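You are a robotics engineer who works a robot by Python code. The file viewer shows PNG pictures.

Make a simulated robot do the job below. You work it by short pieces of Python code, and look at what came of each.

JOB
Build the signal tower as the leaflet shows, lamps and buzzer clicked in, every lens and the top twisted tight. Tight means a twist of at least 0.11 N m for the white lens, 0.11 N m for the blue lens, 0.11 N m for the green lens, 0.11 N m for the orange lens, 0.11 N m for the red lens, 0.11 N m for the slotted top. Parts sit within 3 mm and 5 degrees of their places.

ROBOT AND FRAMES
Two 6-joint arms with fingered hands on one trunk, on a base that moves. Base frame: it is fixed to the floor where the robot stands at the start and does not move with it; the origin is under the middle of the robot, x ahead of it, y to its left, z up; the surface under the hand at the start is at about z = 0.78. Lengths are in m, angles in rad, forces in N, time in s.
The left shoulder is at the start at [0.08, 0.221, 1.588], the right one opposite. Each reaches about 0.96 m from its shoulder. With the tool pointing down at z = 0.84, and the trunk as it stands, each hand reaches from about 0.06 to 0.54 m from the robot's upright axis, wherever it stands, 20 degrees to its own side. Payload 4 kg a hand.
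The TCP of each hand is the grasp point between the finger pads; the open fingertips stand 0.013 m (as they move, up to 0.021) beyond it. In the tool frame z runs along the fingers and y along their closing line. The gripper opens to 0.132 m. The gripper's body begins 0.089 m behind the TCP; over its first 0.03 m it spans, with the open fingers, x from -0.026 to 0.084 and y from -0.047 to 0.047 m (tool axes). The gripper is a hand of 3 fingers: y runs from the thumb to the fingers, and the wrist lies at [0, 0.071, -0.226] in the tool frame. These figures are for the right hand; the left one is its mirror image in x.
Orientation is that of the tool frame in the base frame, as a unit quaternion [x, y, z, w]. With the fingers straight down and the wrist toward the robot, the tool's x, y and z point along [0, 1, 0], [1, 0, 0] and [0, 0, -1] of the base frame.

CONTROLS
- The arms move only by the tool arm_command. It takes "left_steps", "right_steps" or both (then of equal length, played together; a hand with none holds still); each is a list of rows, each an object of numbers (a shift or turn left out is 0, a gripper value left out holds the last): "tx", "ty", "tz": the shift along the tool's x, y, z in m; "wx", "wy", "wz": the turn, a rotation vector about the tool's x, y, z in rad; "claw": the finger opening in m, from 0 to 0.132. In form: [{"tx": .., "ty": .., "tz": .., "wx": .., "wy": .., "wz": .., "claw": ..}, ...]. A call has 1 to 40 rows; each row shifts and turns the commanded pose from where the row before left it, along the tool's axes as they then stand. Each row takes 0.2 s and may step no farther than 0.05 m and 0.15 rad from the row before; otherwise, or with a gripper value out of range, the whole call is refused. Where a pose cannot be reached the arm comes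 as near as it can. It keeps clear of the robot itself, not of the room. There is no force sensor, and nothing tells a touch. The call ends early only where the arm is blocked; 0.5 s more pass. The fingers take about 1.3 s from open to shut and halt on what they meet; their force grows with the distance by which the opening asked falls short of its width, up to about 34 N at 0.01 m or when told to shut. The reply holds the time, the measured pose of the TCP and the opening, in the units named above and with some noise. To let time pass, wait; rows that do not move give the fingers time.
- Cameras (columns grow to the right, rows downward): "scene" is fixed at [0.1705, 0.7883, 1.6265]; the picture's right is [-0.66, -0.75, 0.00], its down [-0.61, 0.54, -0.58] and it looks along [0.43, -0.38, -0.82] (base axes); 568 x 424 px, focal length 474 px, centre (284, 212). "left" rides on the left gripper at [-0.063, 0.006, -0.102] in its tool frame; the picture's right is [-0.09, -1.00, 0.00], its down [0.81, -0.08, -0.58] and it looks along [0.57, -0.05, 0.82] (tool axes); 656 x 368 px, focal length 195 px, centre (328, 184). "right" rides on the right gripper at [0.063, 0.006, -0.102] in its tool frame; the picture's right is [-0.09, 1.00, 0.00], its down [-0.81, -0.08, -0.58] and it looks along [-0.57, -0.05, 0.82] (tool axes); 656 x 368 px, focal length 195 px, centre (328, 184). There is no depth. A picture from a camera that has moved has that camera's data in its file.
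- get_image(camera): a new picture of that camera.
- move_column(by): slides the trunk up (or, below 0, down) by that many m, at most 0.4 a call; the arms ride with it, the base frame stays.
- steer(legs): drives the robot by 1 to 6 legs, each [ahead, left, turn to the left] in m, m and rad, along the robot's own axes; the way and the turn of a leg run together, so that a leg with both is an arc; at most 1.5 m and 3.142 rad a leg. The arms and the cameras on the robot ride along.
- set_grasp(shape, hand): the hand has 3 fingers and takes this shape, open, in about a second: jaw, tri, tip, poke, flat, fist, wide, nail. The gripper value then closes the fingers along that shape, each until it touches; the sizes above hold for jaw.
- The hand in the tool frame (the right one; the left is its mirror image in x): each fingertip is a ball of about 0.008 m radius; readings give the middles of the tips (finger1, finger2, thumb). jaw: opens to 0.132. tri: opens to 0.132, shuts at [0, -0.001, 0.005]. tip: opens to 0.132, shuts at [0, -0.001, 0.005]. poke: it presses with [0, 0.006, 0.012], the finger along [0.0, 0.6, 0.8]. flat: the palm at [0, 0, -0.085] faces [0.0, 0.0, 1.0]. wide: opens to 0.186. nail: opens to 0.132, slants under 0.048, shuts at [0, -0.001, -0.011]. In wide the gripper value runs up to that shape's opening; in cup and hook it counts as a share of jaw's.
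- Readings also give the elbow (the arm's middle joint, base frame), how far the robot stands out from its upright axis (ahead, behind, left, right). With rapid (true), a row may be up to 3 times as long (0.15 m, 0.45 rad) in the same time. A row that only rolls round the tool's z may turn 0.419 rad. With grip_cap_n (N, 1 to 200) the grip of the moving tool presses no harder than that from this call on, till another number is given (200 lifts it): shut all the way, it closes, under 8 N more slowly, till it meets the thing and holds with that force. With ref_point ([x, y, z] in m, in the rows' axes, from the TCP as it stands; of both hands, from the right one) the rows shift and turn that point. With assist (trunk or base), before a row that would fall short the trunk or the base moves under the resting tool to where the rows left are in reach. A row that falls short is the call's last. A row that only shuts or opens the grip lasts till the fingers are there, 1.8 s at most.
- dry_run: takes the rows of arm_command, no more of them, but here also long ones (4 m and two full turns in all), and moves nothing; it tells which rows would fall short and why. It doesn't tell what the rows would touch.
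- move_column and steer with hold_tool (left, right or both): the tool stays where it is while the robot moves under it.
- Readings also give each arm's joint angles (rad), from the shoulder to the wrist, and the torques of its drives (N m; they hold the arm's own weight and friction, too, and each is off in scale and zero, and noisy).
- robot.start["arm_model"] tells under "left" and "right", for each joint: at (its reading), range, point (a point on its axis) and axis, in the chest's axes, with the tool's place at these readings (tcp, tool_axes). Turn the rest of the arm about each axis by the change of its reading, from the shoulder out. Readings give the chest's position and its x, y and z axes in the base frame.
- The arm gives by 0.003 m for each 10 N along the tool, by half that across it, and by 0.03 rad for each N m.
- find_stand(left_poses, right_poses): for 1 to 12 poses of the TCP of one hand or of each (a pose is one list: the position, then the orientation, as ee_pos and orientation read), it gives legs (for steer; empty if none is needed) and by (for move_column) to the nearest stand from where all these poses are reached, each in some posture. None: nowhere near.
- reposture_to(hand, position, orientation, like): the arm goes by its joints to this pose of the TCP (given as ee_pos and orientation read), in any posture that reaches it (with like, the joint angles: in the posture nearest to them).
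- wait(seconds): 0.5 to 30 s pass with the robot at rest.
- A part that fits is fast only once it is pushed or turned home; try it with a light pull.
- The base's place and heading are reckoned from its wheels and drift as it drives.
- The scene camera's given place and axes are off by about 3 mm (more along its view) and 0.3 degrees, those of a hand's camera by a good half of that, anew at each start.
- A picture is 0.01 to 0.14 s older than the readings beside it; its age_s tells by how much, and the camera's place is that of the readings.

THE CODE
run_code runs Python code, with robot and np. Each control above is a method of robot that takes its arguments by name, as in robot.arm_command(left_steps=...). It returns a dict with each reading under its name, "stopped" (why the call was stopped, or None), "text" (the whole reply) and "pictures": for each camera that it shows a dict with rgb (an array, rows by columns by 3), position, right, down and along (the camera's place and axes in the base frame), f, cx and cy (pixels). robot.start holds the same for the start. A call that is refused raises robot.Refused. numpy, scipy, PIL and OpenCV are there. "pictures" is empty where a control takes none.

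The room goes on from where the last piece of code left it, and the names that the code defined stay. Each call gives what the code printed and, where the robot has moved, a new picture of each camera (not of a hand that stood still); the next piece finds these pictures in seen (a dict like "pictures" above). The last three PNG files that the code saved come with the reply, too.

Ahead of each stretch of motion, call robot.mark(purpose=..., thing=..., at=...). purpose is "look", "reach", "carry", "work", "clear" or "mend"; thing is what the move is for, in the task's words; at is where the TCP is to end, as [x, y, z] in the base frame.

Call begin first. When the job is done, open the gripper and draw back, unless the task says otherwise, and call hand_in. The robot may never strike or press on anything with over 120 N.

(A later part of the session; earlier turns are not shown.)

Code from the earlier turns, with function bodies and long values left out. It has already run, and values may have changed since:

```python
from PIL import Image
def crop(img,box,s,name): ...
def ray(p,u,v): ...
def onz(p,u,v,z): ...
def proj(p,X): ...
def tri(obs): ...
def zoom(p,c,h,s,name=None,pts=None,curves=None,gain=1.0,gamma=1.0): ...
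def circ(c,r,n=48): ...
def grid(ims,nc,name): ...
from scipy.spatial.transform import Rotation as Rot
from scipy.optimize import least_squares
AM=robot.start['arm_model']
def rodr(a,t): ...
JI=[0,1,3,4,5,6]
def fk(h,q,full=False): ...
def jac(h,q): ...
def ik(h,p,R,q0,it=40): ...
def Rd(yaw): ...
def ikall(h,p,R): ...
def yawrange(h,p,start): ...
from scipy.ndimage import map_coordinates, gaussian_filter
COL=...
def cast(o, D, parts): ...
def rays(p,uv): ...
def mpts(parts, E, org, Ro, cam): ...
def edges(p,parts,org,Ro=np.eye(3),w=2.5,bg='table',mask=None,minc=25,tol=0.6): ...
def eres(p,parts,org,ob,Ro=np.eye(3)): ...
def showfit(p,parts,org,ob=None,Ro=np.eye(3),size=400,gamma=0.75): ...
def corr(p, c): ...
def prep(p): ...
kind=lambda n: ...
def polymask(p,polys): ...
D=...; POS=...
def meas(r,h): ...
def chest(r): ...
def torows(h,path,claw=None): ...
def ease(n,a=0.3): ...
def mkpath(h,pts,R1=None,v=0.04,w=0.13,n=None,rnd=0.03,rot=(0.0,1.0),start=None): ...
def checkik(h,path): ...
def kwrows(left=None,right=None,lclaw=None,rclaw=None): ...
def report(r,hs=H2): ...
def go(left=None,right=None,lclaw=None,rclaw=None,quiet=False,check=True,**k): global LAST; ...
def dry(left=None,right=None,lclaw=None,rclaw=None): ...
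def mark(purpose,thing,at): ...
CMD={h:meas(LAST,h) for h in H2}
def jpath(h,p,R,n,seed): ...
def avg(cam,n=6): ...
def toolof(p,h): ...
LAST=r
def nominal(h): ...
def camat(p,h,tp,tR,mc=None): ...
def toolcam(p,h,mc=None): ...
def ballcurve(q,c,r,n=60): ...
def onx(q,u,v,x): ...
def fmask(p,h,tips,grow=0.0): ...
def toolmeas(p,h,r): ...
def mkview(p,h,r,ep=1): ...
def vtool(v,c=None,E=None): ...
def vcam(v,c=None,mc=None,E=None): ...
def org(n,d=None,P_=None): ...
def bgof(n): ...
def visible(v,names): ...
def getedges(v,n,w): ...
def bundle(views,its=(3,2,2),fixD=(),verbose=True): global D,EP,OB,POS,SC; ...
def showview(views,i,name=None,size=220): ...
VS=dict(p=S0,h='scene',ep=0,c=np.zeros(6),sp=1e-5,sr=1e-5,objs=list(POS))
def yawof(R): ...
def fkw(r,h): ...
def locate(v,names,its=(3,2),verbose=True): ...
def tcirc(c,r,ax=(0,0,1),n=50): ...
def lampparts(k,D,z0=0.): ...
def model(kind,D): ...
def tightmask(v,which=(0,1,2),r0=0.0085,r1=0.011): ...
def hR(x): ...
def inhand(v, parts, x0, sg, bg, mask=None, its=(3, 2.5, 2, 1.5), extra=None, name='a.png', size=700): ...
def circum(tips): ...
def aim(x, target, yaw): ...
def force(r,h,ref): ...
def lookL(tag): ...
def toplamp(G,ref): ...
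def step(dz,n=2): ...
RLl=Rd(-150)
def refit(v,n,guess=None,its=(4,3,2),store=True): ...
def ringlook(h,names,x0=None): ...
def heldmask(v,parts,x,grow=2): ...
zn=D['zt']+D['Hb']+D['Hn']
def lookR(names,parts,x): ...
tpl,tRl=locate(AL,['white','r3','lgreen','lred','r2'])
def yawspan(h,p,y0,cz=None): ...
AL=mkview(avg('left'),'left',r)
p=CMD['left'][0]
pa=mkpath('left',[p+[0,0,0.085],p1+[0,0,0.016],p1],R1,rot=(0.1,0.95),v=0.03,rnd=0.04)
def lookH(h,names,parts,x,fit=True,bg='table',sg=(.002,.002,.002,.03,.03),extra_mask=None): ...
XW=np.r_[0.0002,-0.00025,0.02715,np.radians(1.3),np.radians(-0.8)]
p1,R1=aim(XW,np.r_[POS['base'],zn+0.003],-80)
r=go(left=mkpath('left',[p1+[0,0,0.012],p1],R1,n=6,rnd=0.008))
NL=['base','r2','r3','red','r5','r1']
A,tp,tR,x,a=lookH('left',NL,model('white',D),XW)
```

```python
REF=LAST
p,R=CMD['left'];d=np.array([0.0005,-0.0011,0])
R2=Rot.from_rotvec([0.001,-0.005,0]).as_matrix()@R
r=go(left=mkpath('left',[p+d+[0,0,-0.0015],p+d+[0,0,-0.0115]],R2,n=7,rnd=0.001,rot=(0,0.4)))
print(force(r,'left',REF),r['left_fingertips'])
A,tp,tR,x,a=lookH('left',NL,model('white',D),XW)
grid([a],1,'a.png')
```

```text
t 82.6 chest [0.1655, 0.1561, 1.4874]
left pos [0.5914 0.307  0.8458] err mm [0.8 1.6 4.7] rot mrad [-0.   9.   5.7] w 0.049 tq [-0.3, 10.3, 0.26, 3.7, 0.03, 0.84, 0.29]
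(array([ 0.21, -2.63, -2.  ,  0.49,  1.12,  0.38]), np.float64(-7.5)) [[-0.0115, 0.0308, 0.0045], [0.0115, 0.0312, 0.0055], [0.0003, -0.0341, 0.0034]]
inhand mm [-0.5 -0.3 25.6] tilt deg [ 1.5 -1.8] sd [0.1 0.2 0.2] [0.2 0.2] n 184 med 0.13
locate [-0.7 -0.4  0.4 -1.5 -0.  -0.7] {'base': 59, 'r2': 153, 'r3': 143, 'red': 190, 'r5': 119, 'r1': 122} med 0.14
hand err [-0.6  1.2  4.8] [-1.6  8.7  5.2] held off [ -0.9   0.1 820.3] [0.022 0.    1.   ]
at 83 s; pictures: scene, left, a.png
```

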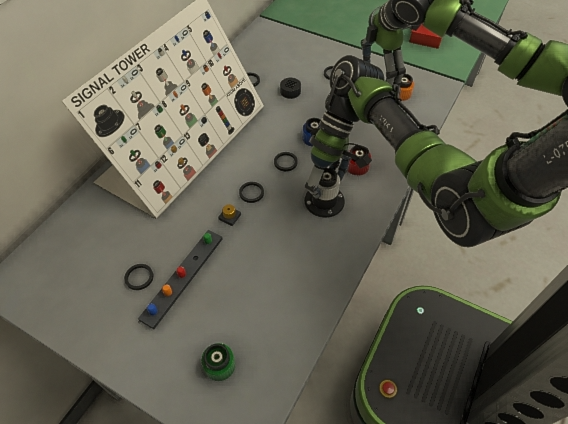

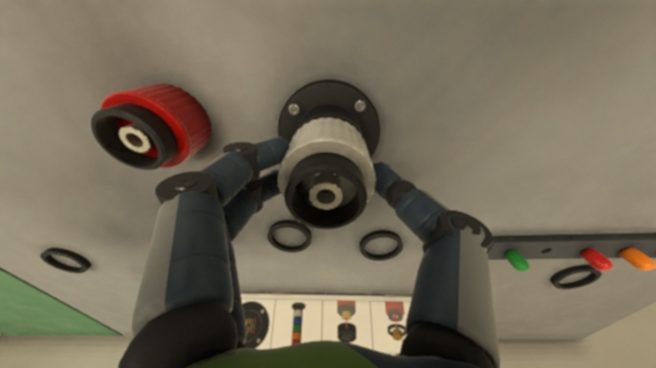

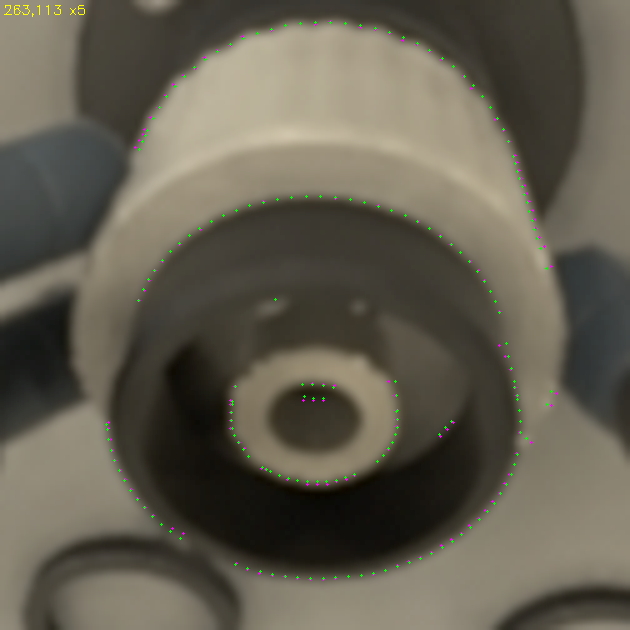

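```python
def twistpath(h,x,deg,dz=0,w=0.13,start=None,n=None):
    p,R=start if start is not None else CMD[h];c=p+R@x[:3]
    if n is None:n=max(2,int(np.ceil(abs(np.radians(deg))/w*1.2)))
    out=[]
    for u in ease(n,0.15):
        Rz=rodr([0,0,1.],np.radians(deg)*u);out.append((c+Rz@(p-c)+[0,0,dz*u],Rz@R))
    return out
def wrench(r,h):
    q=np.array(r[h+'_joint angles']);return jac(h,q)
mark('work','white lens',CMD['left'][0])
TW=[]
def tw(h,x,deg,dz,names,parts,**k):
    r=go(**{h:twistpath(h,x,deg,dz)},**k)
    A,tp,tR,x2,a=lookH(h,names,parts,x)
    print('yaw %.1f'%yawof(tR),'Jz',jac(h,np.array(r[h+'_joint angles']))[5].round(2),'tips',r[h+'_fingertips'])
    TW.append((r,A,x2));return a
NL=['base','r2','r3','red','r5','r1','blue','buz','top']
a=tw('left',XW,-35,0.001,NL,model('white',D))
b=tw('left',XW,-35,0.0,NL,model('white',D))
grid([a,b],2,'a.png')
```

```text
t 84.4 chest [0.1657, 0.1576, 1.4871]
left pos [0.5905 0.3067 0.8439] err mm [-0.3  0.9  1.8] rot mrad [4.4 0.8 3.2] w 0.0499 tq [-0.66, 10.43, 0.27, 5.33, -0.62, 0.2, 0.09]
inhand mm [-0.5  0.2 24.8] tilt deg [ 1.2 -1.9] sd [0.1 0.2 0.2] [0.2 0.2] n 153 med 0.15
locate [-0.4  0.2 -0.1 -2.   0.7  1.3] {'base': 58, 'r2': 57, 'r3': 141, 'red': 0, 'r5': 0, 'blue': 169, 'buz': 59, 'top': 37} med 0.13
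hand err [-0.6  1.5  2.5] [2.8 2.9 2.5] held off [ -0.8   0.5 819.8] [ 0.017 -0.007  1.   ]
yaw -114.9 Jz [ 1.   -0.   -0.    0.02 -0.63  0.78] tips [[-0.0116, 0.0316, 0.0049], [0.0115, 0.0312, 0.0055], [0.0003, -0.0341, 0.0034]]
t 86.0 chest [0.1658, 0.1576, 1.4871]
left pos [0.5913 0.3059 0.844 ] err mm [ 0.  -0.   1.9] rot mrad [0.1 6.  2.7] w 0.0499 tq [0.13, 8.57, 0.16, 6.03, -0.38, 0.33, -0.06]
inhand mm [-0.2 -0.2 24.6] tilt deg [ 2.1 -1.5] sd [0.1 0.1 0.2] [0.2 0.2] n 168 med 0.15
locate [-0.3  1.1 -0.4  0.2  5.2 -0.4] {'base': 58, 'r2': 179, 'r3': 0, 'red': 156, 'r5': 15, 'blue': 169, 'top': 14} med 0.17
hand err [-0.2  1.7  2. ] [2.1 9.5 2.3] held off [  0.    1.1 819.5] [ 0.001 -0.015  1.   ]
yaw -149.9 Jz [ 1.   -0.   -0.    0.01 -0.51  0.78] tips [[-0.0116, 0.0316, 0.0049], [0.0111, 0.0338, 0.0053], [0.0003, -0.0341, 0.0034]]
at 86 s; pictures: scene, left, a.png
```

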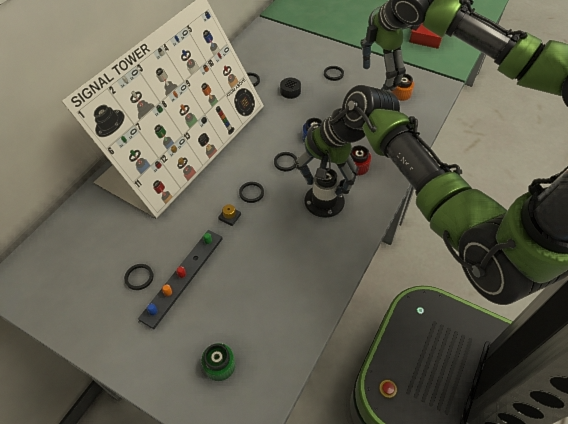

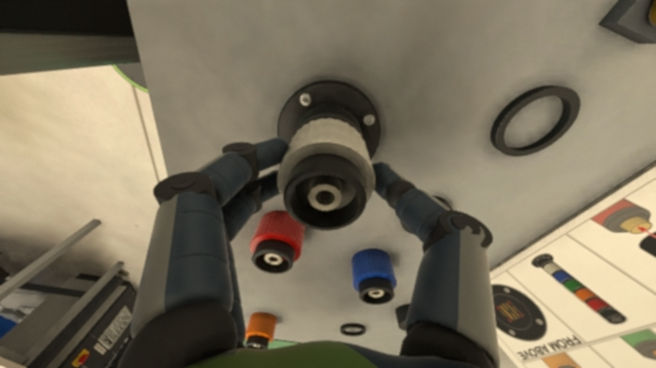

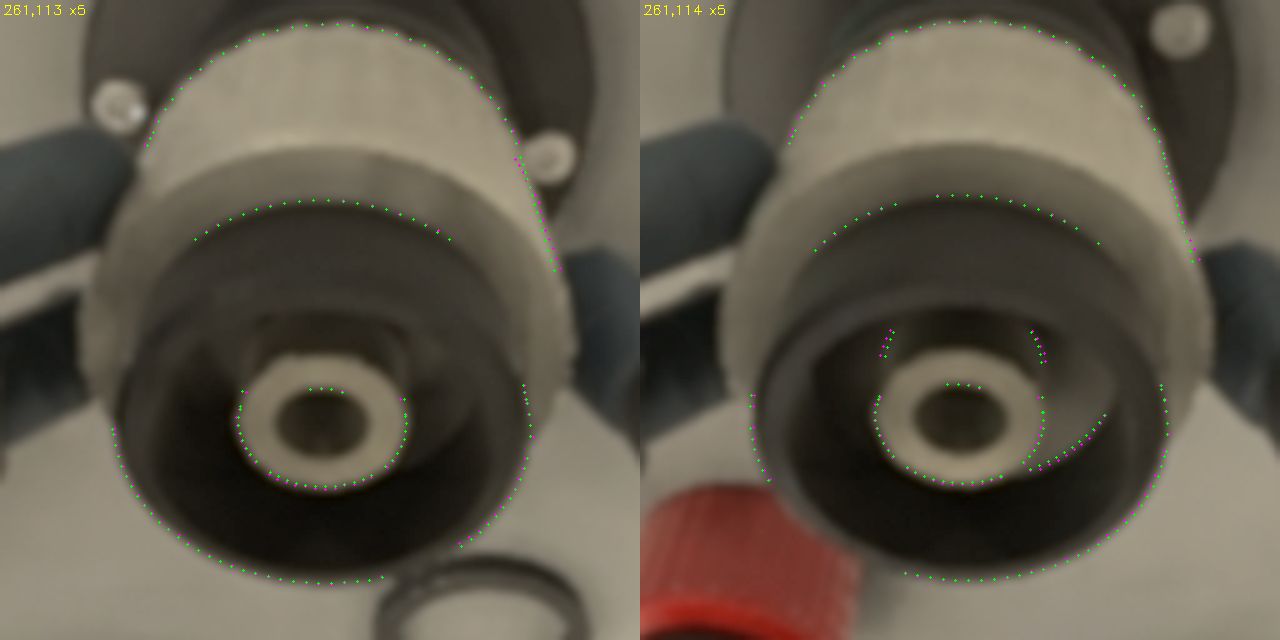

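```python
a=tw('left',XW,-31,-0.0003,NL,model('white',D))
def regrip(h,x,deg,dz=0,cap=8,wopen=0.066):
    st=CMD[h];pa=twistpath(h,x,deg,dz,w=0.145)
    r=go(**{h:[st]+pa+[pa[-1]],h[0]+'claw':[wopen]+[None]*len(pa)+[0.0]},grip_cap_n=cap,quiet=True)
    return r
r=regrip('left',XW,108,0.0015)
report(r,['left'])
A,tp,tR,x,b=lookH('left',NL,model('white',D),XW);print(yawof(tR),r['left_fingertips'])
grid([a,b],2,'a.png')
```

```text
t 87.6 chest [0.1657, 0.1578, 1.4871]
left pos [0.5916 0.3058 0.8436] err mm [-0.1 -0.   1.8] rot mrad [-2.3 -1.5  3.4] w 0.0499 tq [0.44, 8.53, 0.26, 6.85, -0.4, 0.74, -0.23]
inhand mm [-0.2 -0.2 24.9] tilt deg [ 1.7 -2.5] sd [0.1 0.1 0.2] [0.2 0.3] n 148 med 0.15
locate [-0.2  0.7 -0.6 -0.   3.   0.9] {'base': 53, 'r3': 170, 'red': 136, 'r5': 0, 'blue': 0, 'top': 91} med 0.15
hand err [-0.1  1.7  1.7] [-1.9  1.2  4. ] held off [  0.4   1.1 818.6] [-0.007 -0.022  1.   ]
yaw 179.2 Jz [ 1.   -0.   -0.    0.01 -0.15  0.78] tips [[-0.0116, 0.0316, 0.0049], [0.0119, 0.0323, 0.0044], [0.0003, -0.0341, 0.0034]]
left pos [0.5909 0.3063 0.8438] err mm [0.4 1.  0.5] rot mrad [0.9 4.4 0.4] w 0.0503 tq [-0.57, 12.39, 0.18, 7.06, -0.32, -0.17, -0.07]
inhand mm [-1.2  0.5 25.2] tilt deg [ 1.4 -2.2] sd [0.1 0.1 0.2] [0.2 0.2] n 185 med 0.13
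locate [-0.4 -0.5 -0.9 -2.1 -0.6  0.5] {'base': 60, 'r2': 153, 'r3': 140, 'red': 222, 'r5': 109, 'r1': 114, 'blue': 0, 'buz': 0, 'top': 0} med 0.15
hand err [-0.2  2.1  0.5] [-1.4  4.   0.4] held off [ -0.8  -0.1 818.5] [0.022 0.005 1.   ]
-72.9863237033001 [[-0.0116, 0.0324, 0.0054], [0.0117, 0.0336, 0.0046], [0.0001, -0.0328, 0.003]]
at 94 s; pictures: scene, left, a.png
```

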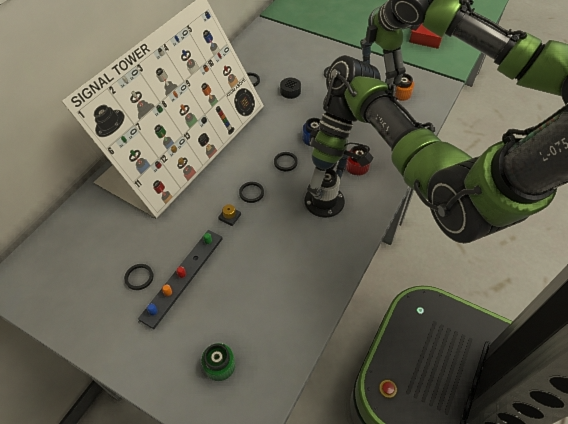

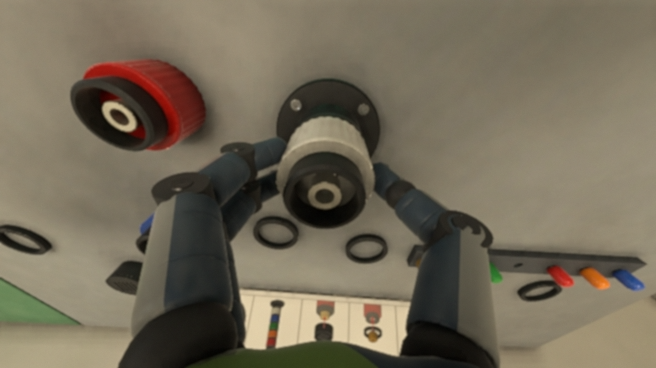

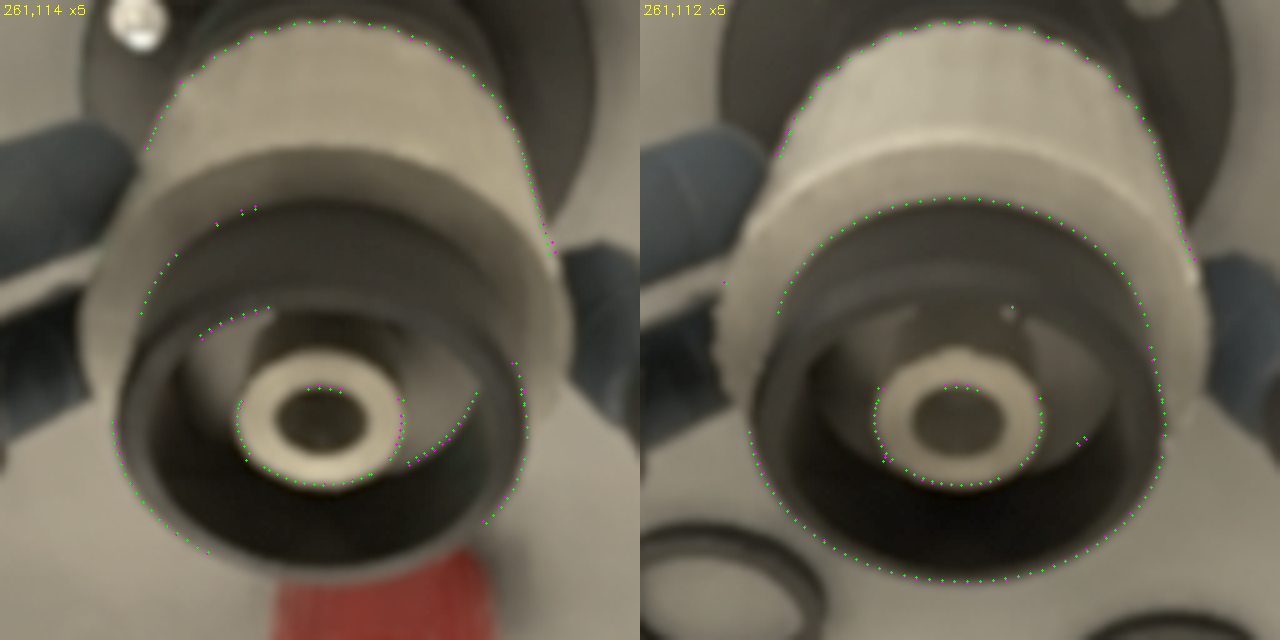

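```python
def ribs(A,x,z=(0.003,0.022),R=0.0272,span=55):
    q=toolcam(A['p'],A['h']);Ro=hR(x);o=Ro.T@(q['position']-x[:3]);az=np.arctan2(o[1],o[0]);th=az+np.radians(np.arange(-span,span,0.25));out=[]
    for zz in np.linspace(*z,24):
        u=proj(q,np.stack([R*np.cos(th),R*np.sin(th),zz+0*th],1)@Ro.T+x[:3]);out.append(map_coordinates(A['p']['rgb'].astype(float).sum(2),[u[:,1]-.5,u[:,0]-.5],order=3))
    return np.degrees(th),np.array(out)
def ribphase(A,x,N=None):
    th,im=ribs(A,x);s=im.mean(0);s=s/gaussian_filter(s,24)-1;wd=np.hanning(len(s))
    Ns=np.arange(20,70) if N is None else np.array([N]);F=np.array([(s*wd*np.exp(-1j*n*np.radians(th))).sum()/wd.sum() for n in Ns]);k=np.abs(F).argmax()
    return int(Ns[k]),round(float(np.abs(F[k])),4),round(float(np.degrees(np.angle(F[k]))/Ns[k]),1)
for r_,A_,x_ in TW:print(ribphase(A_,x_))
print(ribphase(A,x));XW2=x.copy();XW2[4]=np.radians(-0.9);XW2[0]=-0.0004
XW2[:2]=[-0.0002,0.0002]
a=tw('left',XW2,-60,-0.0025,NL,model('white',D));print(ribphase(*TW[-1][1:]))
b=tw('left',XW2,-48,-0.0005,NL,model('white',D));print(ribphase(*TW[-1][1:]))
grid([a,b],2,'a.png')
```

```text
(31, 0.006, 1.4)
(26, 0.0036, 3.5)
(26, 0.0048, 2.7)
(31, 0.007, 1.4)
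t 96.1 chest [0.1667, 0.1567, 1.4862]
left pos [0.5917 0.307  0.8426] err mm [0.3 1.6 1.8] rot mrad [ 2.7  7.2 13.9] w 0.0499 tq [-0.64, 8.81, 0.3, 5.63, -0.28, 0.36, -0.33]
inhand mm [-1.6  0.4 24.4] tilt deg [ 1.8 -1.6] sd [0.1 0.2 0.2] [0.2 0.2] n 172 med 0.15
locate [ 0.6 -0.2 -0.  -0.2  5.   0.6] {'base': 58, 'r2': 178, 'r3': 107, 'red': 47, 'r5': 22, 'blue': 168, 'buz': 43, 'top': 34} med 0.15
hand err [0.8 1.5 1.8] [ 1.9  9.5 13.5] held off [ -0.3   0.8 818.2] [ 0.011 -0.015  1.   ]
yaw -132.2 Jz [ 1.   -0.   -0.    0.02 -0.59  0.78] tips [[-0.0116, 0.0324, 0.0054], [0.0115, 0.0316, 0.005], [-0.0001, -0.0332, 0.0038]]
(26, 0.0056, 0.5)
t 98.2 chest [0.1663, 0.1564, 1.4862]
left pos [0.5916 0.3065 0.8398] err mm [-0.2  1.6 -0.5] rot mrad [ 0.6 -1.4 10.5] w 0.0494 tq [0.6, 7.99, 0.3, 7.04, -0.84, 0.73, -0.72]
inhand mm [-1.3  0.6 22.2] tilt deg [ 1.9 -1.8] sd [0.1 0.1 0.2] [0.2 0.3] n 139 med 0.17
locate [ 0.6 -0.1  0.3 -0.1  3.1  0.6] {'base': 51, 'r3': 171, 'red': 139, 'r5': 0, 'blue': 0, 'top': 92} med 0.15
hand err [ 0.5  1.3 -0.3] [ 1.6  2.8 11.9] held off [  0.5   0.9 817.8] [-0.008 -0.013  1.   ]
yaw 179.7 Jz [ 1.   -0.   -0.    0.01 -0.16  0.78] tips [[-0.0116, 0.0324, 0.0054], [0.0115, 0.0316, 0.005], [-0.0001, -0.0332, 0.0038]]
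(32, 0.0043, 5.4)
at 98 s; pictures: scene, left, a.png
```

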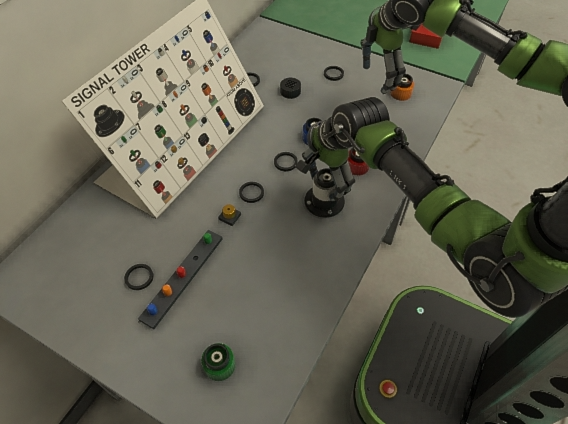

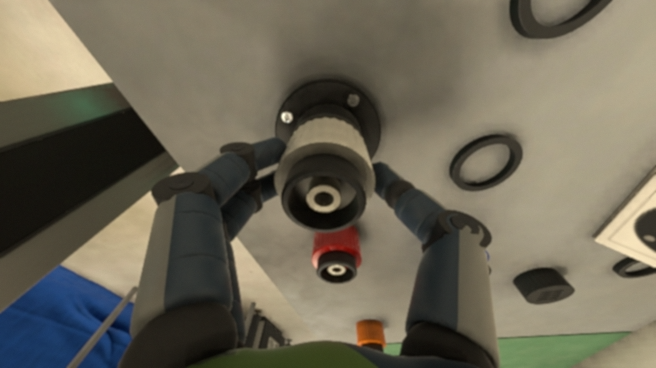

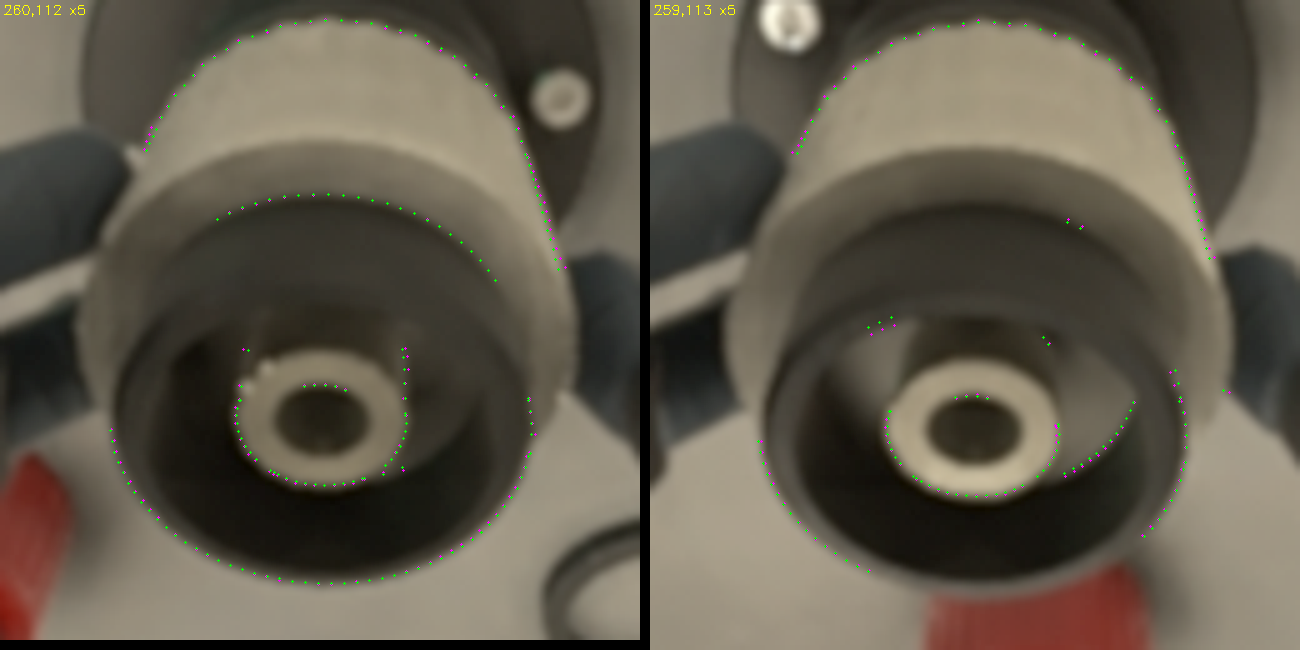

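```python
lib5=r'''
STACK=[]   # (kind, z of its bottom above the table)
def tower(D):
    P_=[(0,D['Rf'],0,D['Hf'],'black'),(0,D['Rb'],D['Hf'],D['Hb'],'black'),(D['Rni'],D['Rn'],D['Hb'],D['Hb']+D['Hn'],'black'),(D['Rsi'],D['Rs'],D['Hb'],D['Hb']+D['Hs'],'sock')]
    for k,z in STACK:
        if k=='buz':m=[(0,D['Rz'],0,D['Hz'],'gold')]
        elif k[0]=='l':m=lampparts(k,D)
        else:m=model0(k,D)
        P_+=[(a,b,c+z,d+z,e) for a,b,c,d,e in m]
    return P_
def model(kind,D): return tower(D) if kind=='base' else model0(kind,D)
ONTABLE=['red','blue','orange','r3','r2','r1','buz','green','top','r5','r6','lgreen','lred','lorange','lblue','base']
def look(h,held=None,x=None,skip=(),verbose=False):
    A=mkview(avg(h),h,LAST)
    if held is not None:A['p']['mask']|=heldmask(A,held,x,3)
    names=[n for n in ONTABLE if n not in skip and np.linalg.norm(org(n)-A['tp'])<0.45]
    tp,tR=locate(A,names,verbose=verbose)
    print(h,'at',tp.round(4),'yaw %.1f'%yawof(tR),'err',((tp-CMD[h][0])*1e3).round(1),(Rot.from_matrix(tR@CMD[h][1].T).as_rotvec()*1e3).round(1),'n',sum(len(o[0]) for o in A['ob'].values()))
    return A,tp,tR
def rebase(h,tp,tR,g=0.6):
    p,R=CMD[h];CMD[h]=(p+g*(tp-p),Rot.from_rotvec(g*Rot.from_matrix(tR@R.T).as_rotvec()).as_matrix()@R)
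def fitlevel(A,k,z,xy=None,sz=0.002,sxy=0.002,size=500,its=(3,2,2)):
    # fit one lens of the tower (x,y,z), hidden parts taken from the whole stack
    q=vcam(A);x0=np.r_[POS['base'] if xy is None else xy,D['zt']+z];x=x0.copy();own=[(a,b,c+z,d+z,e) for a,b,c,d,e in model0(k,D)]
    parts=tower(D);idx=[i for i,p in enumerate(parts) if any(np.allclose(p[:4],o[:4]) and p[4]==o[4] for o in own)]
    for w in its:
        ob=edges(q,parts,x-[0,0,z],w=w);ok=np.isin(ob[0][:,0],idx);ob=tuple(a[ok] for a in ob)
        s=least_squares(lambda x:np.r_[(x-x0)/[sxy,sxy,sz]*0.5,eres(q,parts,x-[0,0,z],ob)*0.7],x,x_scale=1e-3,loss='cauchy',f_scale=0.5);x=s.x
    print('level',k,'off',((x[:2]-POS['base'])*1e3).round(1),'z %.1f'%(x[2]*1e3),'n',len(ob[0]),'med',np.median(np.abs(s.fun[3:])).round(2))
    return x,showfit(q,parts,x-[0,0,z],ob,size=size)
'''
model0=model
exec(lib5)
D['Hb']=0.030;D['Hn']=0.013
STACK+=[('ring',0.030),('white',0.0378)]
p,R=CMD['left']
mark('clear','white lens',p+[0,0,0.07])
r=go(left=[(p,R)],lclaw=0.07,quiet=True)
A,tp,tR=look('left');x,a=fitlevel(A,'white',0.0378)
rebase('left',tp,tR,0.7)
RLp=Rd(-128)
tl=np.r_[POS['lblue'],0.845]-RLp@[0,0.003,0]
p=CMD['left'][0]
pl=mkpath('left',[p+[0,0,0.07],tl+[0,0,0.05],tl],RLp,rot=(0.1,0.9),v=0.045,rnd=0.04)
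RTr=Rd(185)@Rot.from_rotvec([np.radians(-0.5),0,0]).as_matrix()
tr=np.r_[POS['blue']+[0.0,-0.09],0.90]
dry(pl)
mark('reach','blue lamp',tl-[0,0,0.032])
r=go(pl,lclaw=[None]*4+[0.034]*(len(pl)-4))
A,tp,tR=look('left');refit(A,'lblue')
Ssc=avg('scene');VS2=dict(VS,p=Ssc);x,b=fitlevel(VS2,'white',0.0378,sxy=0.0005)
grid([a,b,showfit(vcam(A),model('lblue',D),org('lblue'),size=500)],3,'a.png')
```

```text
left at [0.5924 0.3068 0.8394] yaw 179.3 err [ 0.6  2.  -0.9] [2.3 0.3 6. ] n 624
level white off [0.  0.6] z 818.1 n 141 med 0.19
16 left ok margin 0.08 j6 end [ 0.28  0.36  1.09 -0.25 -0.79 -2.74]
every row is in reach
left fingertips at the last pose, as now bent (base frame): [[0.58, 0.713, 0.841], [0.598, 0.697, 0.841], [0.642, 0.773, 0.842]]
t 103.8 chest [0.1666, 0.1591, 1.4876]
left pos [0.6163 0.7388 0.8457] err mm [ 1.7 -0.3  0.7] rot mrad [-3.8  1.3 -3. ] w 0.0337 tq [-0.82, 14.55, 0.07, 6.84, -0.25, 0.45, 0.0]
left at [0.6153 0.7394 0.8462] yaw -128.1 err [0.7 0.3 1.2] [-3.6  1.5 -2. ] n 342
lblue [0.6131 0.7364] moved mm [ 0.4 -0.4] 53 0.42
level white off [-0.1 -0. ] z 817.4 n 103 med 0.15
at 104 s; pictures: scene, left, a.png
```

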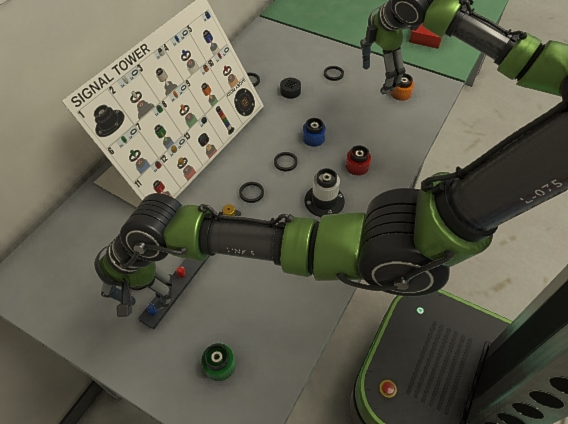

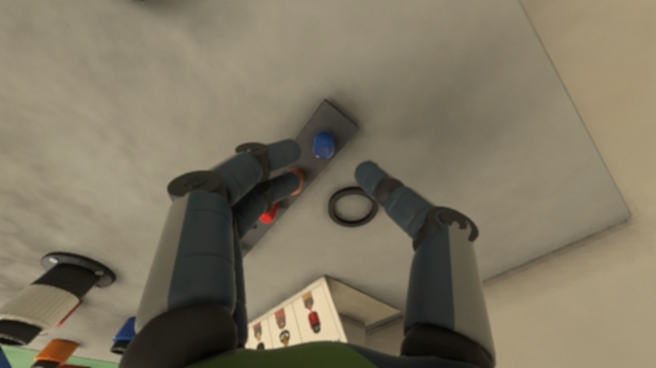

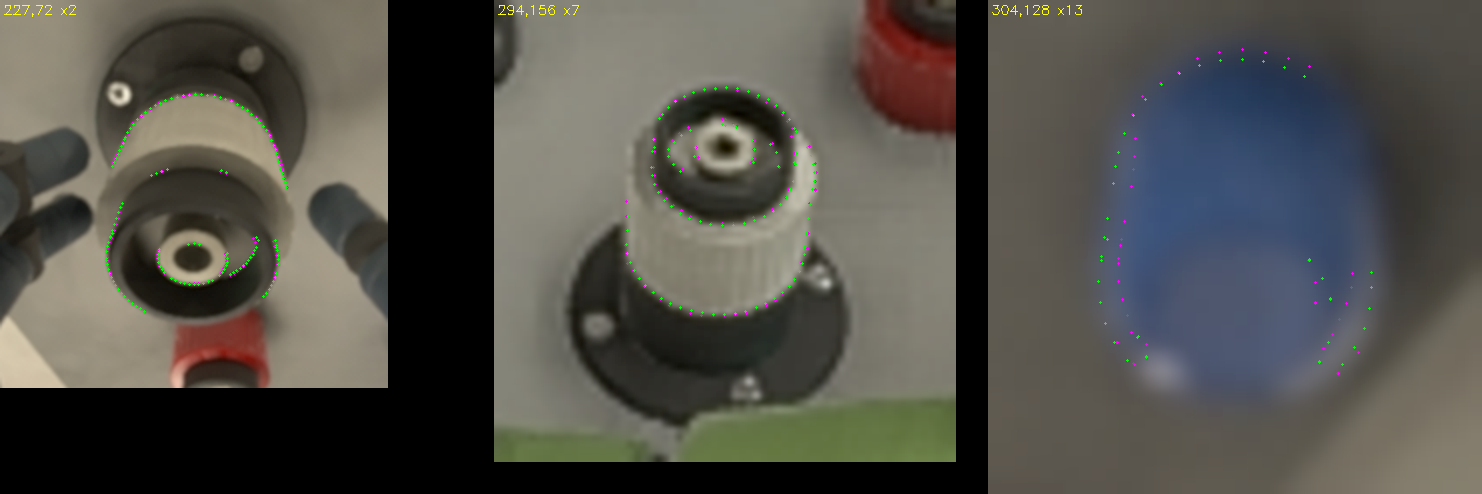

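```python
STACK[-1]=('white',0.0376);POS['lblue']=np.array([0.6128,0.7366])
def grab_lamp(n,RLp,tp,tR,zt=0.8132):
    rebase('left',tp,tR,0.7)
    tgt=np.r_[POS[n],zt]-RLp@[0,0.003,0]
    pa=mkpath('left',[tgt+[0,0,0.012],tgt],RLp,v=0.011,rnd=0.006)
    r=go(left=pa+[pa[-1]],lclaw=[None]*(len(pa)-2)+[0.026]*2+[0.0],grip_cap_n=3,quiet=True)
    ONTABLE.remove(n)
    x0=np.r_[0,0.0025,zt-D['zt']-D['Hk'],0,0]
    A,tp,tR=look('left',lampparts(n,D),x0);print(r['left_fingertips'],circum(r['left_fingertips']),r['left_width'])
    x0[2]=tp[2]-D['zt']-D['Hk']
    x,a=inhand(A,lampparts(n,D),x0,[.002,.002,.0004,.1,.1],'grey',tightmask(A,(0,2)),size=500,name=None)
    return A,tp,tR,x,a
A,tp,tR,XL,a=grab_lamp('lblue',RLp,tp,tR)
grid([a,zoom(A['p'],(324,164),36,8,gamma=0.7)],2,'a.png')
```

```text
left at [0.6132 0.739  0.8137] yaw -128.1 err [-1.4  0.1  0.5] [-4.1  4.1 -2.1] n 289
[[-0.0124, 0.0139, 0.0055], [0.013, 0.0127, 0.0057], [-0.0004, -0.0109, 0.0042]] (array([-0.00011378,  0.00454172]), np.float64(0.015444373265046742)) 0.0082
inhand mm [-0.1  2.8 19. ] tilt deg [ 7.2 -2.1] sd [0.3 0.3 0.4] [0.8 0.9] n 69 med 0.12
at 106 s; pictures: scene, left, a.png
```

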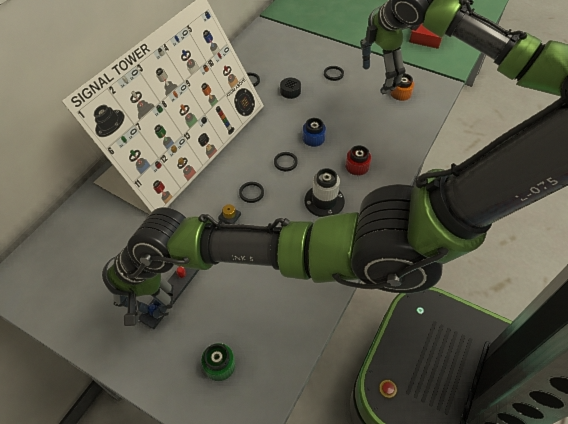

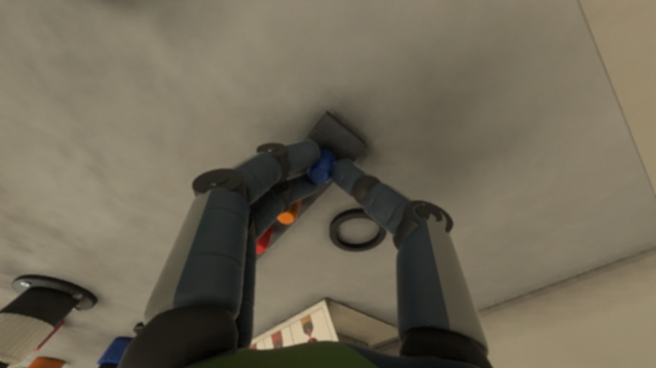

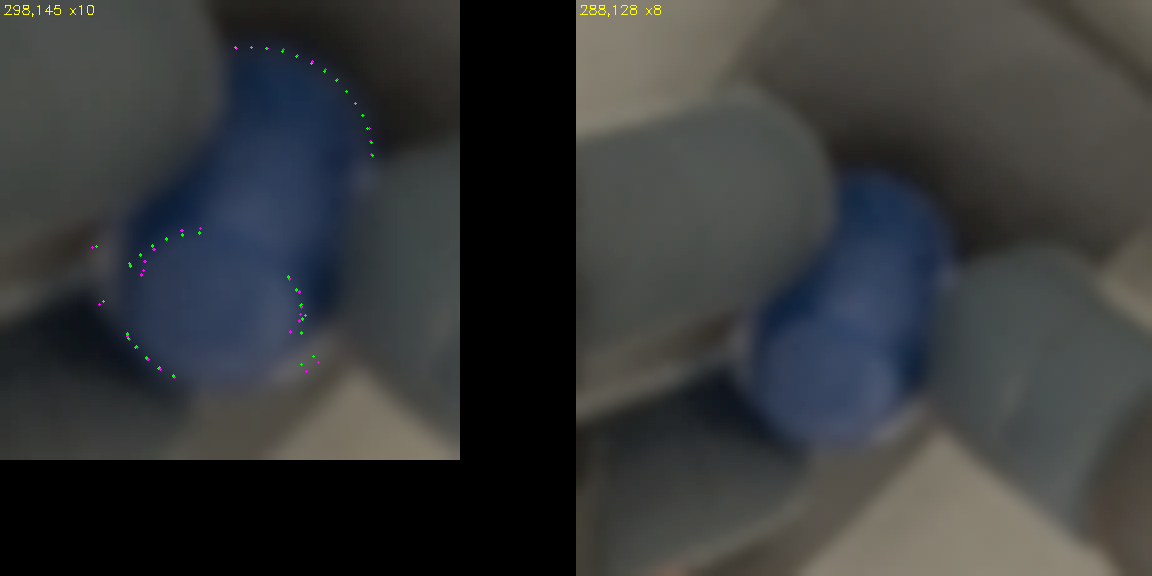

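```python
def toplevel():
    k,z=[s for s in STACK if s[0] in('white','blue','green','orange','red')][-1];return k,z
def carry_lamp(n,XL,tp,tR,yaw=-130,cap=6,hov=0.022,parts=None):
    rebase('left',tp,tR,0.6);p=CMD['left'][0];k,z=toplevel();zs=D['zt']+z+D['Hl']+D['Hs']
    p1,R1=aim(XL,np.r_[POS['base'],zs+hov],yaw)
    r=go(left=mkpath('left',[p+[0,0,0.022]],v=0.008),quiet=True)
    p=CMD['left'][0];zc=p1[2]+0.022
    mid=p*0.75+p1*0.25
    r=go(left=mkpath('left',[np.r_[mid[:2],max(zc,p[2]+0.04)],np.r_[p1[:2],zc],p1],R1,v=0.042,rnd=0.05),lclaw=0.0,grip_cap_n=cap,quiet=True)
    return hoverlook(n,XL,parts=parts)
def hoverlook(n,XL,sg=(.002,.002,.0005,.1,.1),parts=None):
    k,z=toplevel();parts=parts or lampparts(n,D)
    A,tp,tR=look('left',parts,XL);print(LAST['left_fingertips'],circum(LAST['left_fingertips']))
    x,a=inhand(A,parts,XL,sg,'grey',tightmask(A,(0,2)),size=480,name=None)
    xl,b=fitlevel(A,k,z,sz=0.0003,size=480)
    print('lamp bottom off socket',((tp+tR@x[:3]-np.r_[xl[:2],xl[2]+D['Hl']+D['Hs']])*1e3).round(1),(tR@hR(x))[:,2].round(3))
    q=vcam(A);T=np.r_[xl[:2],xl[2]+D['Hl']+D['Hs']]
    grid([a,b,zoom(q,(325,155),34,7,curves=[circ(T,.0047),circ(T,.009)],gamma=0.7)],3,'a.png')
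    return A,tp,tR,x,T
mark('carry','blue lamp',np.r_[POS['base'],0.882])
A,tp,tR,XL2,T=carry_lamp('lblue',XL,tp,tR)
```

```text
left at [0.5947 0.3088 0.9007] yaw -129.9 err [ 1.1 -1.7 -2.9] [ 5.7 -2.2  3.5] n 660
[[-0.0115, 0.0129, 0.0048], [0.0127, 0.0121, 0.0049], [0.0001, -0.0099, 0.0039]] (array([0.00033791, 0.00457192]), np.float64(0.014473877042895397))
inhand mm [-0.6  3.5 18.9] tilt deg [ 4.6 -3.6] sd [0.4 0.3 0.5] [0.9 1.1] n 66 med 0.18
level white off [-0.7  1.2] z 821.8 n 132 med 0.19
lamp bottom off socket [ 1.  -3.  14.7] [0.046 0.013 0.999]
at 112 s; pictures: scene, left, a.png
```

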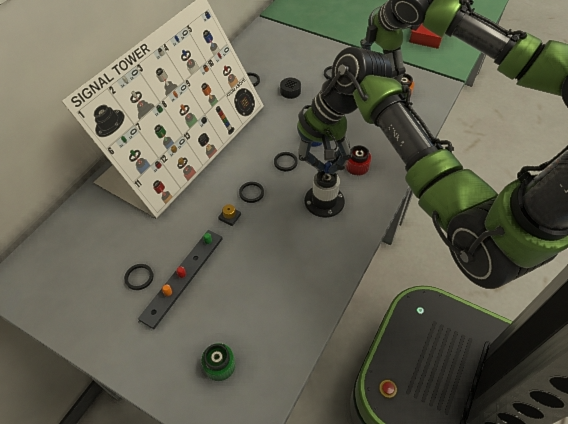

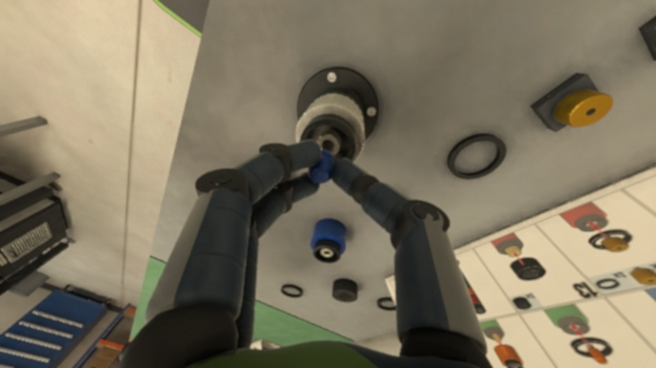

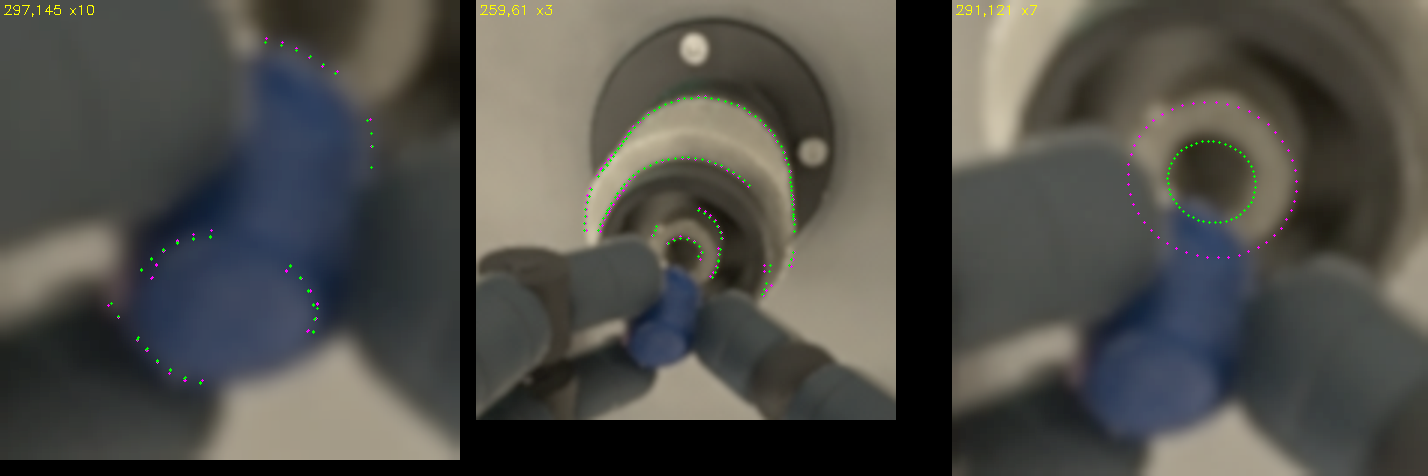

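```python
print(LAST['text']);print(A['tp'],A['c']*1e3,CMD['left'][0])
ims=[showfit(vcam(A),model(kind(n),D),org(n),A['ob'][n],size=400) for n in A['ob'] if len(A['ob'][n][0])>5]
Ssc=avg('scene');VS2=dict(VS,p=Ssc);x,b=fitlevel(VS2,'white',0.0376,sxy=0.0005,size=400)
grid(ims+[b],4,'a.png')
```

```text
clock: 112.2
left_ee_pos: [0.5953, 0.3084, 0.9004]
left_orientation: [0.938, -0.341, -0.003, 0.063]
left_width: 0.005
left_shape: jaw
left_fingertips: [[-0.0115, 0.0129, 0.0048], [0.0127, 0.0121, 0.0049], [0.0001, -0.0099, 0.0039]]
left_joint angles: [-0.618, 0.075, 0.0, 1.656, -0.511, -1.457, -1.991]
left_joint torques: [0.03, 9.8, -0.18, 7.1, -0.31, 0.29, -0.05]
left_elbow: [0.2283, 0.3782, 1.1146]
right_ee_pos: [0.7009, 0.0379, 0.9193]
right_orientation: [-0.612, 0.791, -0.001, 0.002]
right_width: 0.0739
right_shape: jaw
right_fingertips: [[0.0123, 0.0449, 0.0048], [-0.0119, 0.0456, 0.0057], [0.0, -0.0456, 0.0043]]
right_joint angles: [0.098, -0.143, 0.0, 1.923, -0.344, -1.162, -2.602]
right_joint torques: [0.49, 8.83, -0.36, 9.45, -0.28, 0.68, 0.17]
right_elbow: [0.2974, -0.03, 1.1095]
left joints allow a turn about the tool's z of: [0.873, -0.873]
trunk travel left (down, up): [-0.74, 0.1]
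robot x, y, heading: [0.1663, 0.1573, 0.346]
stands out: [0.534, 0.29, 0.32, 0.368]
chest position: [0.1666, 0.1574, 1.4855]
chest axes: [[0.9416, 0.3368, -0.0017], [-0.3368, 0.9416, 0.0006], [0.0018, 0.0, 1.0]]
[0.59453473 0.30872768 0.9009353 ] [ 0.11973695  0.05323265 -0.2353254   0.51979308 -0.28019995  0.3534402 ] [0.59357421 0.31048734 0.90364592]
level white off [-0.   0.1] z 817.1 n 81 med 0.14
at 112 s; pictures: a.png
```

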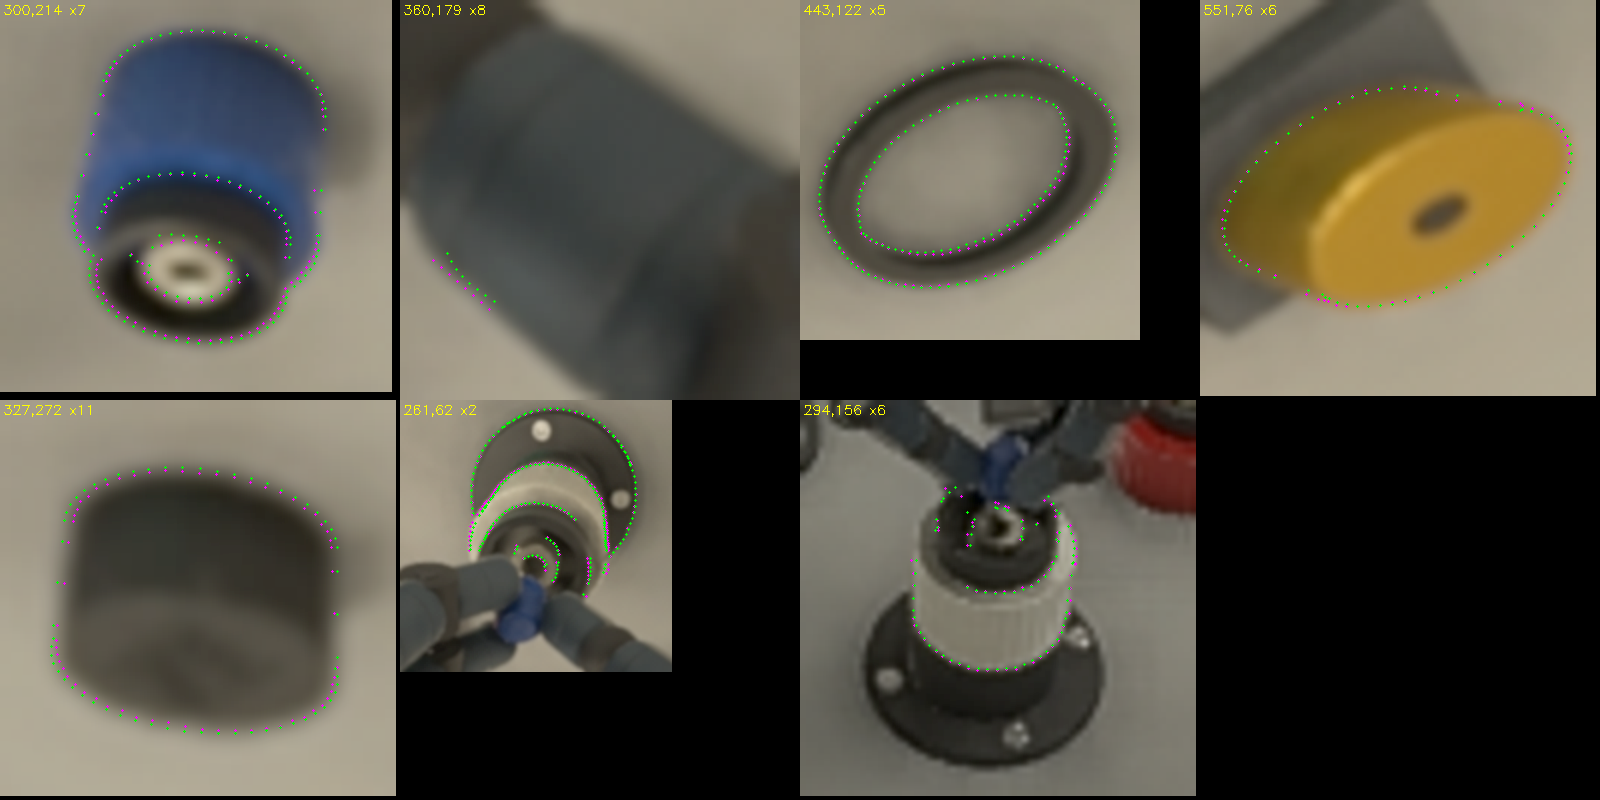

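```python
lib6=r'''
def rob(r,c=0.6): return np.sign(r)*c*np.sqrt(np.log1p((r/c)**2))
def locate(v,names,its=(3,2),verbose=True):
    v['objs']=[n for n in visible(v,names)];sg=np.r_[[v['sp']*1.3]*3,[v['sr']*1.5]*3]
    for w in its:
        ob={n:getedges(v,n,w) for n in v['objs']};ob={n:o for n,o in ob.items() if len(o[0])>=15}
        def f(c):
            q=vcam(v,c);return np.concatenate([c/sg]+[rob(eres(q,model(kind(n),D),org(n),ob[n]))*0.8 for n in ob])
        s=least_squares(f,v['c'],x_scale=1e-3);v['c']=s.x
    v['ob']=ob
    if verbose:print('locate',(v['c']*1e3).round(1),{n:len(o[0]) for n,o in ob.items()})
    return vtool(v)
def chroma(p,k):
    c=np.array(COL[k],float);c=c/c.sum()-1/3;c/=np.linalg.norm(c);im=p['rgb'].astype(float)
    g=(im@c)/(im.sum(2)/3+15);q={a:b for a,b in p.items() if a!='sm'};q['rgb']=np.repeat(np.clip(60+g*130,0,255)[...,None],3,2).astype(np.uint8);return prep(q)
COL['hi']=(200,200,200);COL['lo']=(60,60,60)
def inhand(v,parts,x0,sg,bg,mask=None,its=(3,2.5,2,1.5),extra=None,name='a.png',size=700,img=None):
    q=toolcam(v['p'] if img is None else img,v['h']);q['mask']=mask;x0=np.array(x0,float);x=x0.copy();sg=np.array(sg)
    for w in its:
        ob=edges(q,parts,x[:3],hR(x),w=w,bg=bg)
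        f=lambda x:np.r_[(x-x0)/sg,rob(eres(q,parts,x[:3],ob,hR(x)))*1.0,extra(x) if extra else []]
        s=least_squares(f,x,x_scale=sg);x=s.x
    sd=np.sqrt(np.diag(np.linalg.inv(s.jac.T@s.jac)))
    print('inhand mm',(x[:3]*1e3).round(1),'tilt deg',np.degrees(x[3:]).round(1),'sd',(sd[:3]*1e3).round(1),np.degrees(sd[3:]).round(1),'n',len(ob[0]),'med',np.median(np.abs(s.fun[5:])).round(2))
    a=showfit(q,parts,x[:3],ob,hR(x),size=size)
    if name:Image.fromarray(a).save(name)
    return x,a
def fitlevel(A,k,z,xy=None,sz=0.0003,sxy=0.002,size=500,its=(3,2,2)):
    q=vcam(A);x0=np.r_[POS['base'] if xy is None else xy,D['zt']+z];x=x0.copy();own=[(a,b,c+z,d+z,e) for a,b,c,d,e in model0(k,D)]
    parts=tower(D);idx=[i for i,p in enumerate(parts) if any(np.allclose(p[:4],o[:4]) and p[4]==o[4] for o in own)]
    for w in its:
        ob=edges(q,parts,x-[0,0,z],w=w);ok=np.isin(ob[0][:,0],idx);ob=tuple(a[ok] for a in ob)
        s=least_squares(lambda x:np.r_[(x-x0)/[sxy,sxy,sz],rob(eres(q,parts,x-[0,0,z],ob))*0.7],x,x_scale=1e-3);x=s.x
    print('level',k,'off',((x[:2]-POS['base'])*1e3).round(1),'z %.1f'%(x[2]*1e3),'n',len(ob[0]),'med',np.median(np.abs(s.fun[3:])).round(2))
    return x,showfit(q,parts,x-[0,0,z],ob,size=size)
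def lampfit(A,n,x0,sz=0.0005,size=480):
    cc,_=circum(A['tips'])
    def ex(x):
        g=x[:3]+hR(x)[:,2]*(x[2]-0.0045);return (g[:2]-cc)/[0.0007,0.0004]
    parts=[(a,b,c,d,'hi') for a,b,c,d,e in lampparts(n,D)] if n!='buz' else [(0,D['Rz'],0,D['Hz'],'hi')]
    return inhand(A,parts,x0,[.003,.003,sz,.15,.15],'lo',tightmask(A,(0,2),0.0078),extra=ex,size=size,name=None,img=chroma(A['p'],n if n!='buz' else 'gold'))
def hoverlook(n,XL,parts=None,A=None):
    k,z=toplevel();parts=parts or lampparts(n,D)
    A,tp,tR=look('left',parts,XL);print(LAST['left_fingertips'],circum(LAST['left_fingertips']))
    x,a=lampfit(A,n,XL)
    xl,b=fitlevel(A,k,z,sz=0.0001,size=480)
    print('lamp bottom off socket',((tp+tR@x[:3]-np.r_[xl[:2],xl[2]+D['Hl']+D['Hs']])*1e3).round(1),(tR@hR(x))[:,2].round(3))
    q=vcam(A);T=np.r_[xl[:2],xl[2]+D['Hl']+D['Hs']];ax=(tR@hR(x))[:,2];bt=tp+tR@x[:3]
    cv=[circ(T,.0047),circ(T,.009)]+([tcirc(bt+ax*0.0199,.0056,ax,24),tcirc(bt,.008,ax,30)] if n!='buz' else [tcirc(bt+ax*D['Hz'],D['Rz'],ax,40),tcirc(bt,D['Rz'],ax,40)])
    grid([a,b,zoom(q,(325,158),34,9,curves=cv,gamma=0.7)],3,'a.png')
    return A,tp,tR,x,T
'''
exec(lib6)
XL[2]=0.0184
A,tp,tR,XL2,T=hoverlook('lblue',XL)
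```

```text
left at [0.5946 0.3088 0.9008] yaw -129.9 err [ 1.1 -1.7 -2.9] [ 5.5 -2.1  3.3] n 654
[[-0.0115, 0.0129, 0.0048], [0.0127, 0.0121, 0.0049], [0.0001, -0.0099, 0.0039]] (array([0.00033791, 0.00457192]), np.float64(0.014473877042895397))
inhand mm [ 0.2  4.1 18.5] tilt deg [4.7 1.4] sd [0.5 0.4 0.5] [2.2 2.1] n 40 med 0.45
level white off [-0.1  0.2] z 817.3 n 134 med 0.33
lamp bottom off socket [ 0.7 -3.  19.7] [-0.022  0.068  0.997]
at 112 s; pictures: a.png
```

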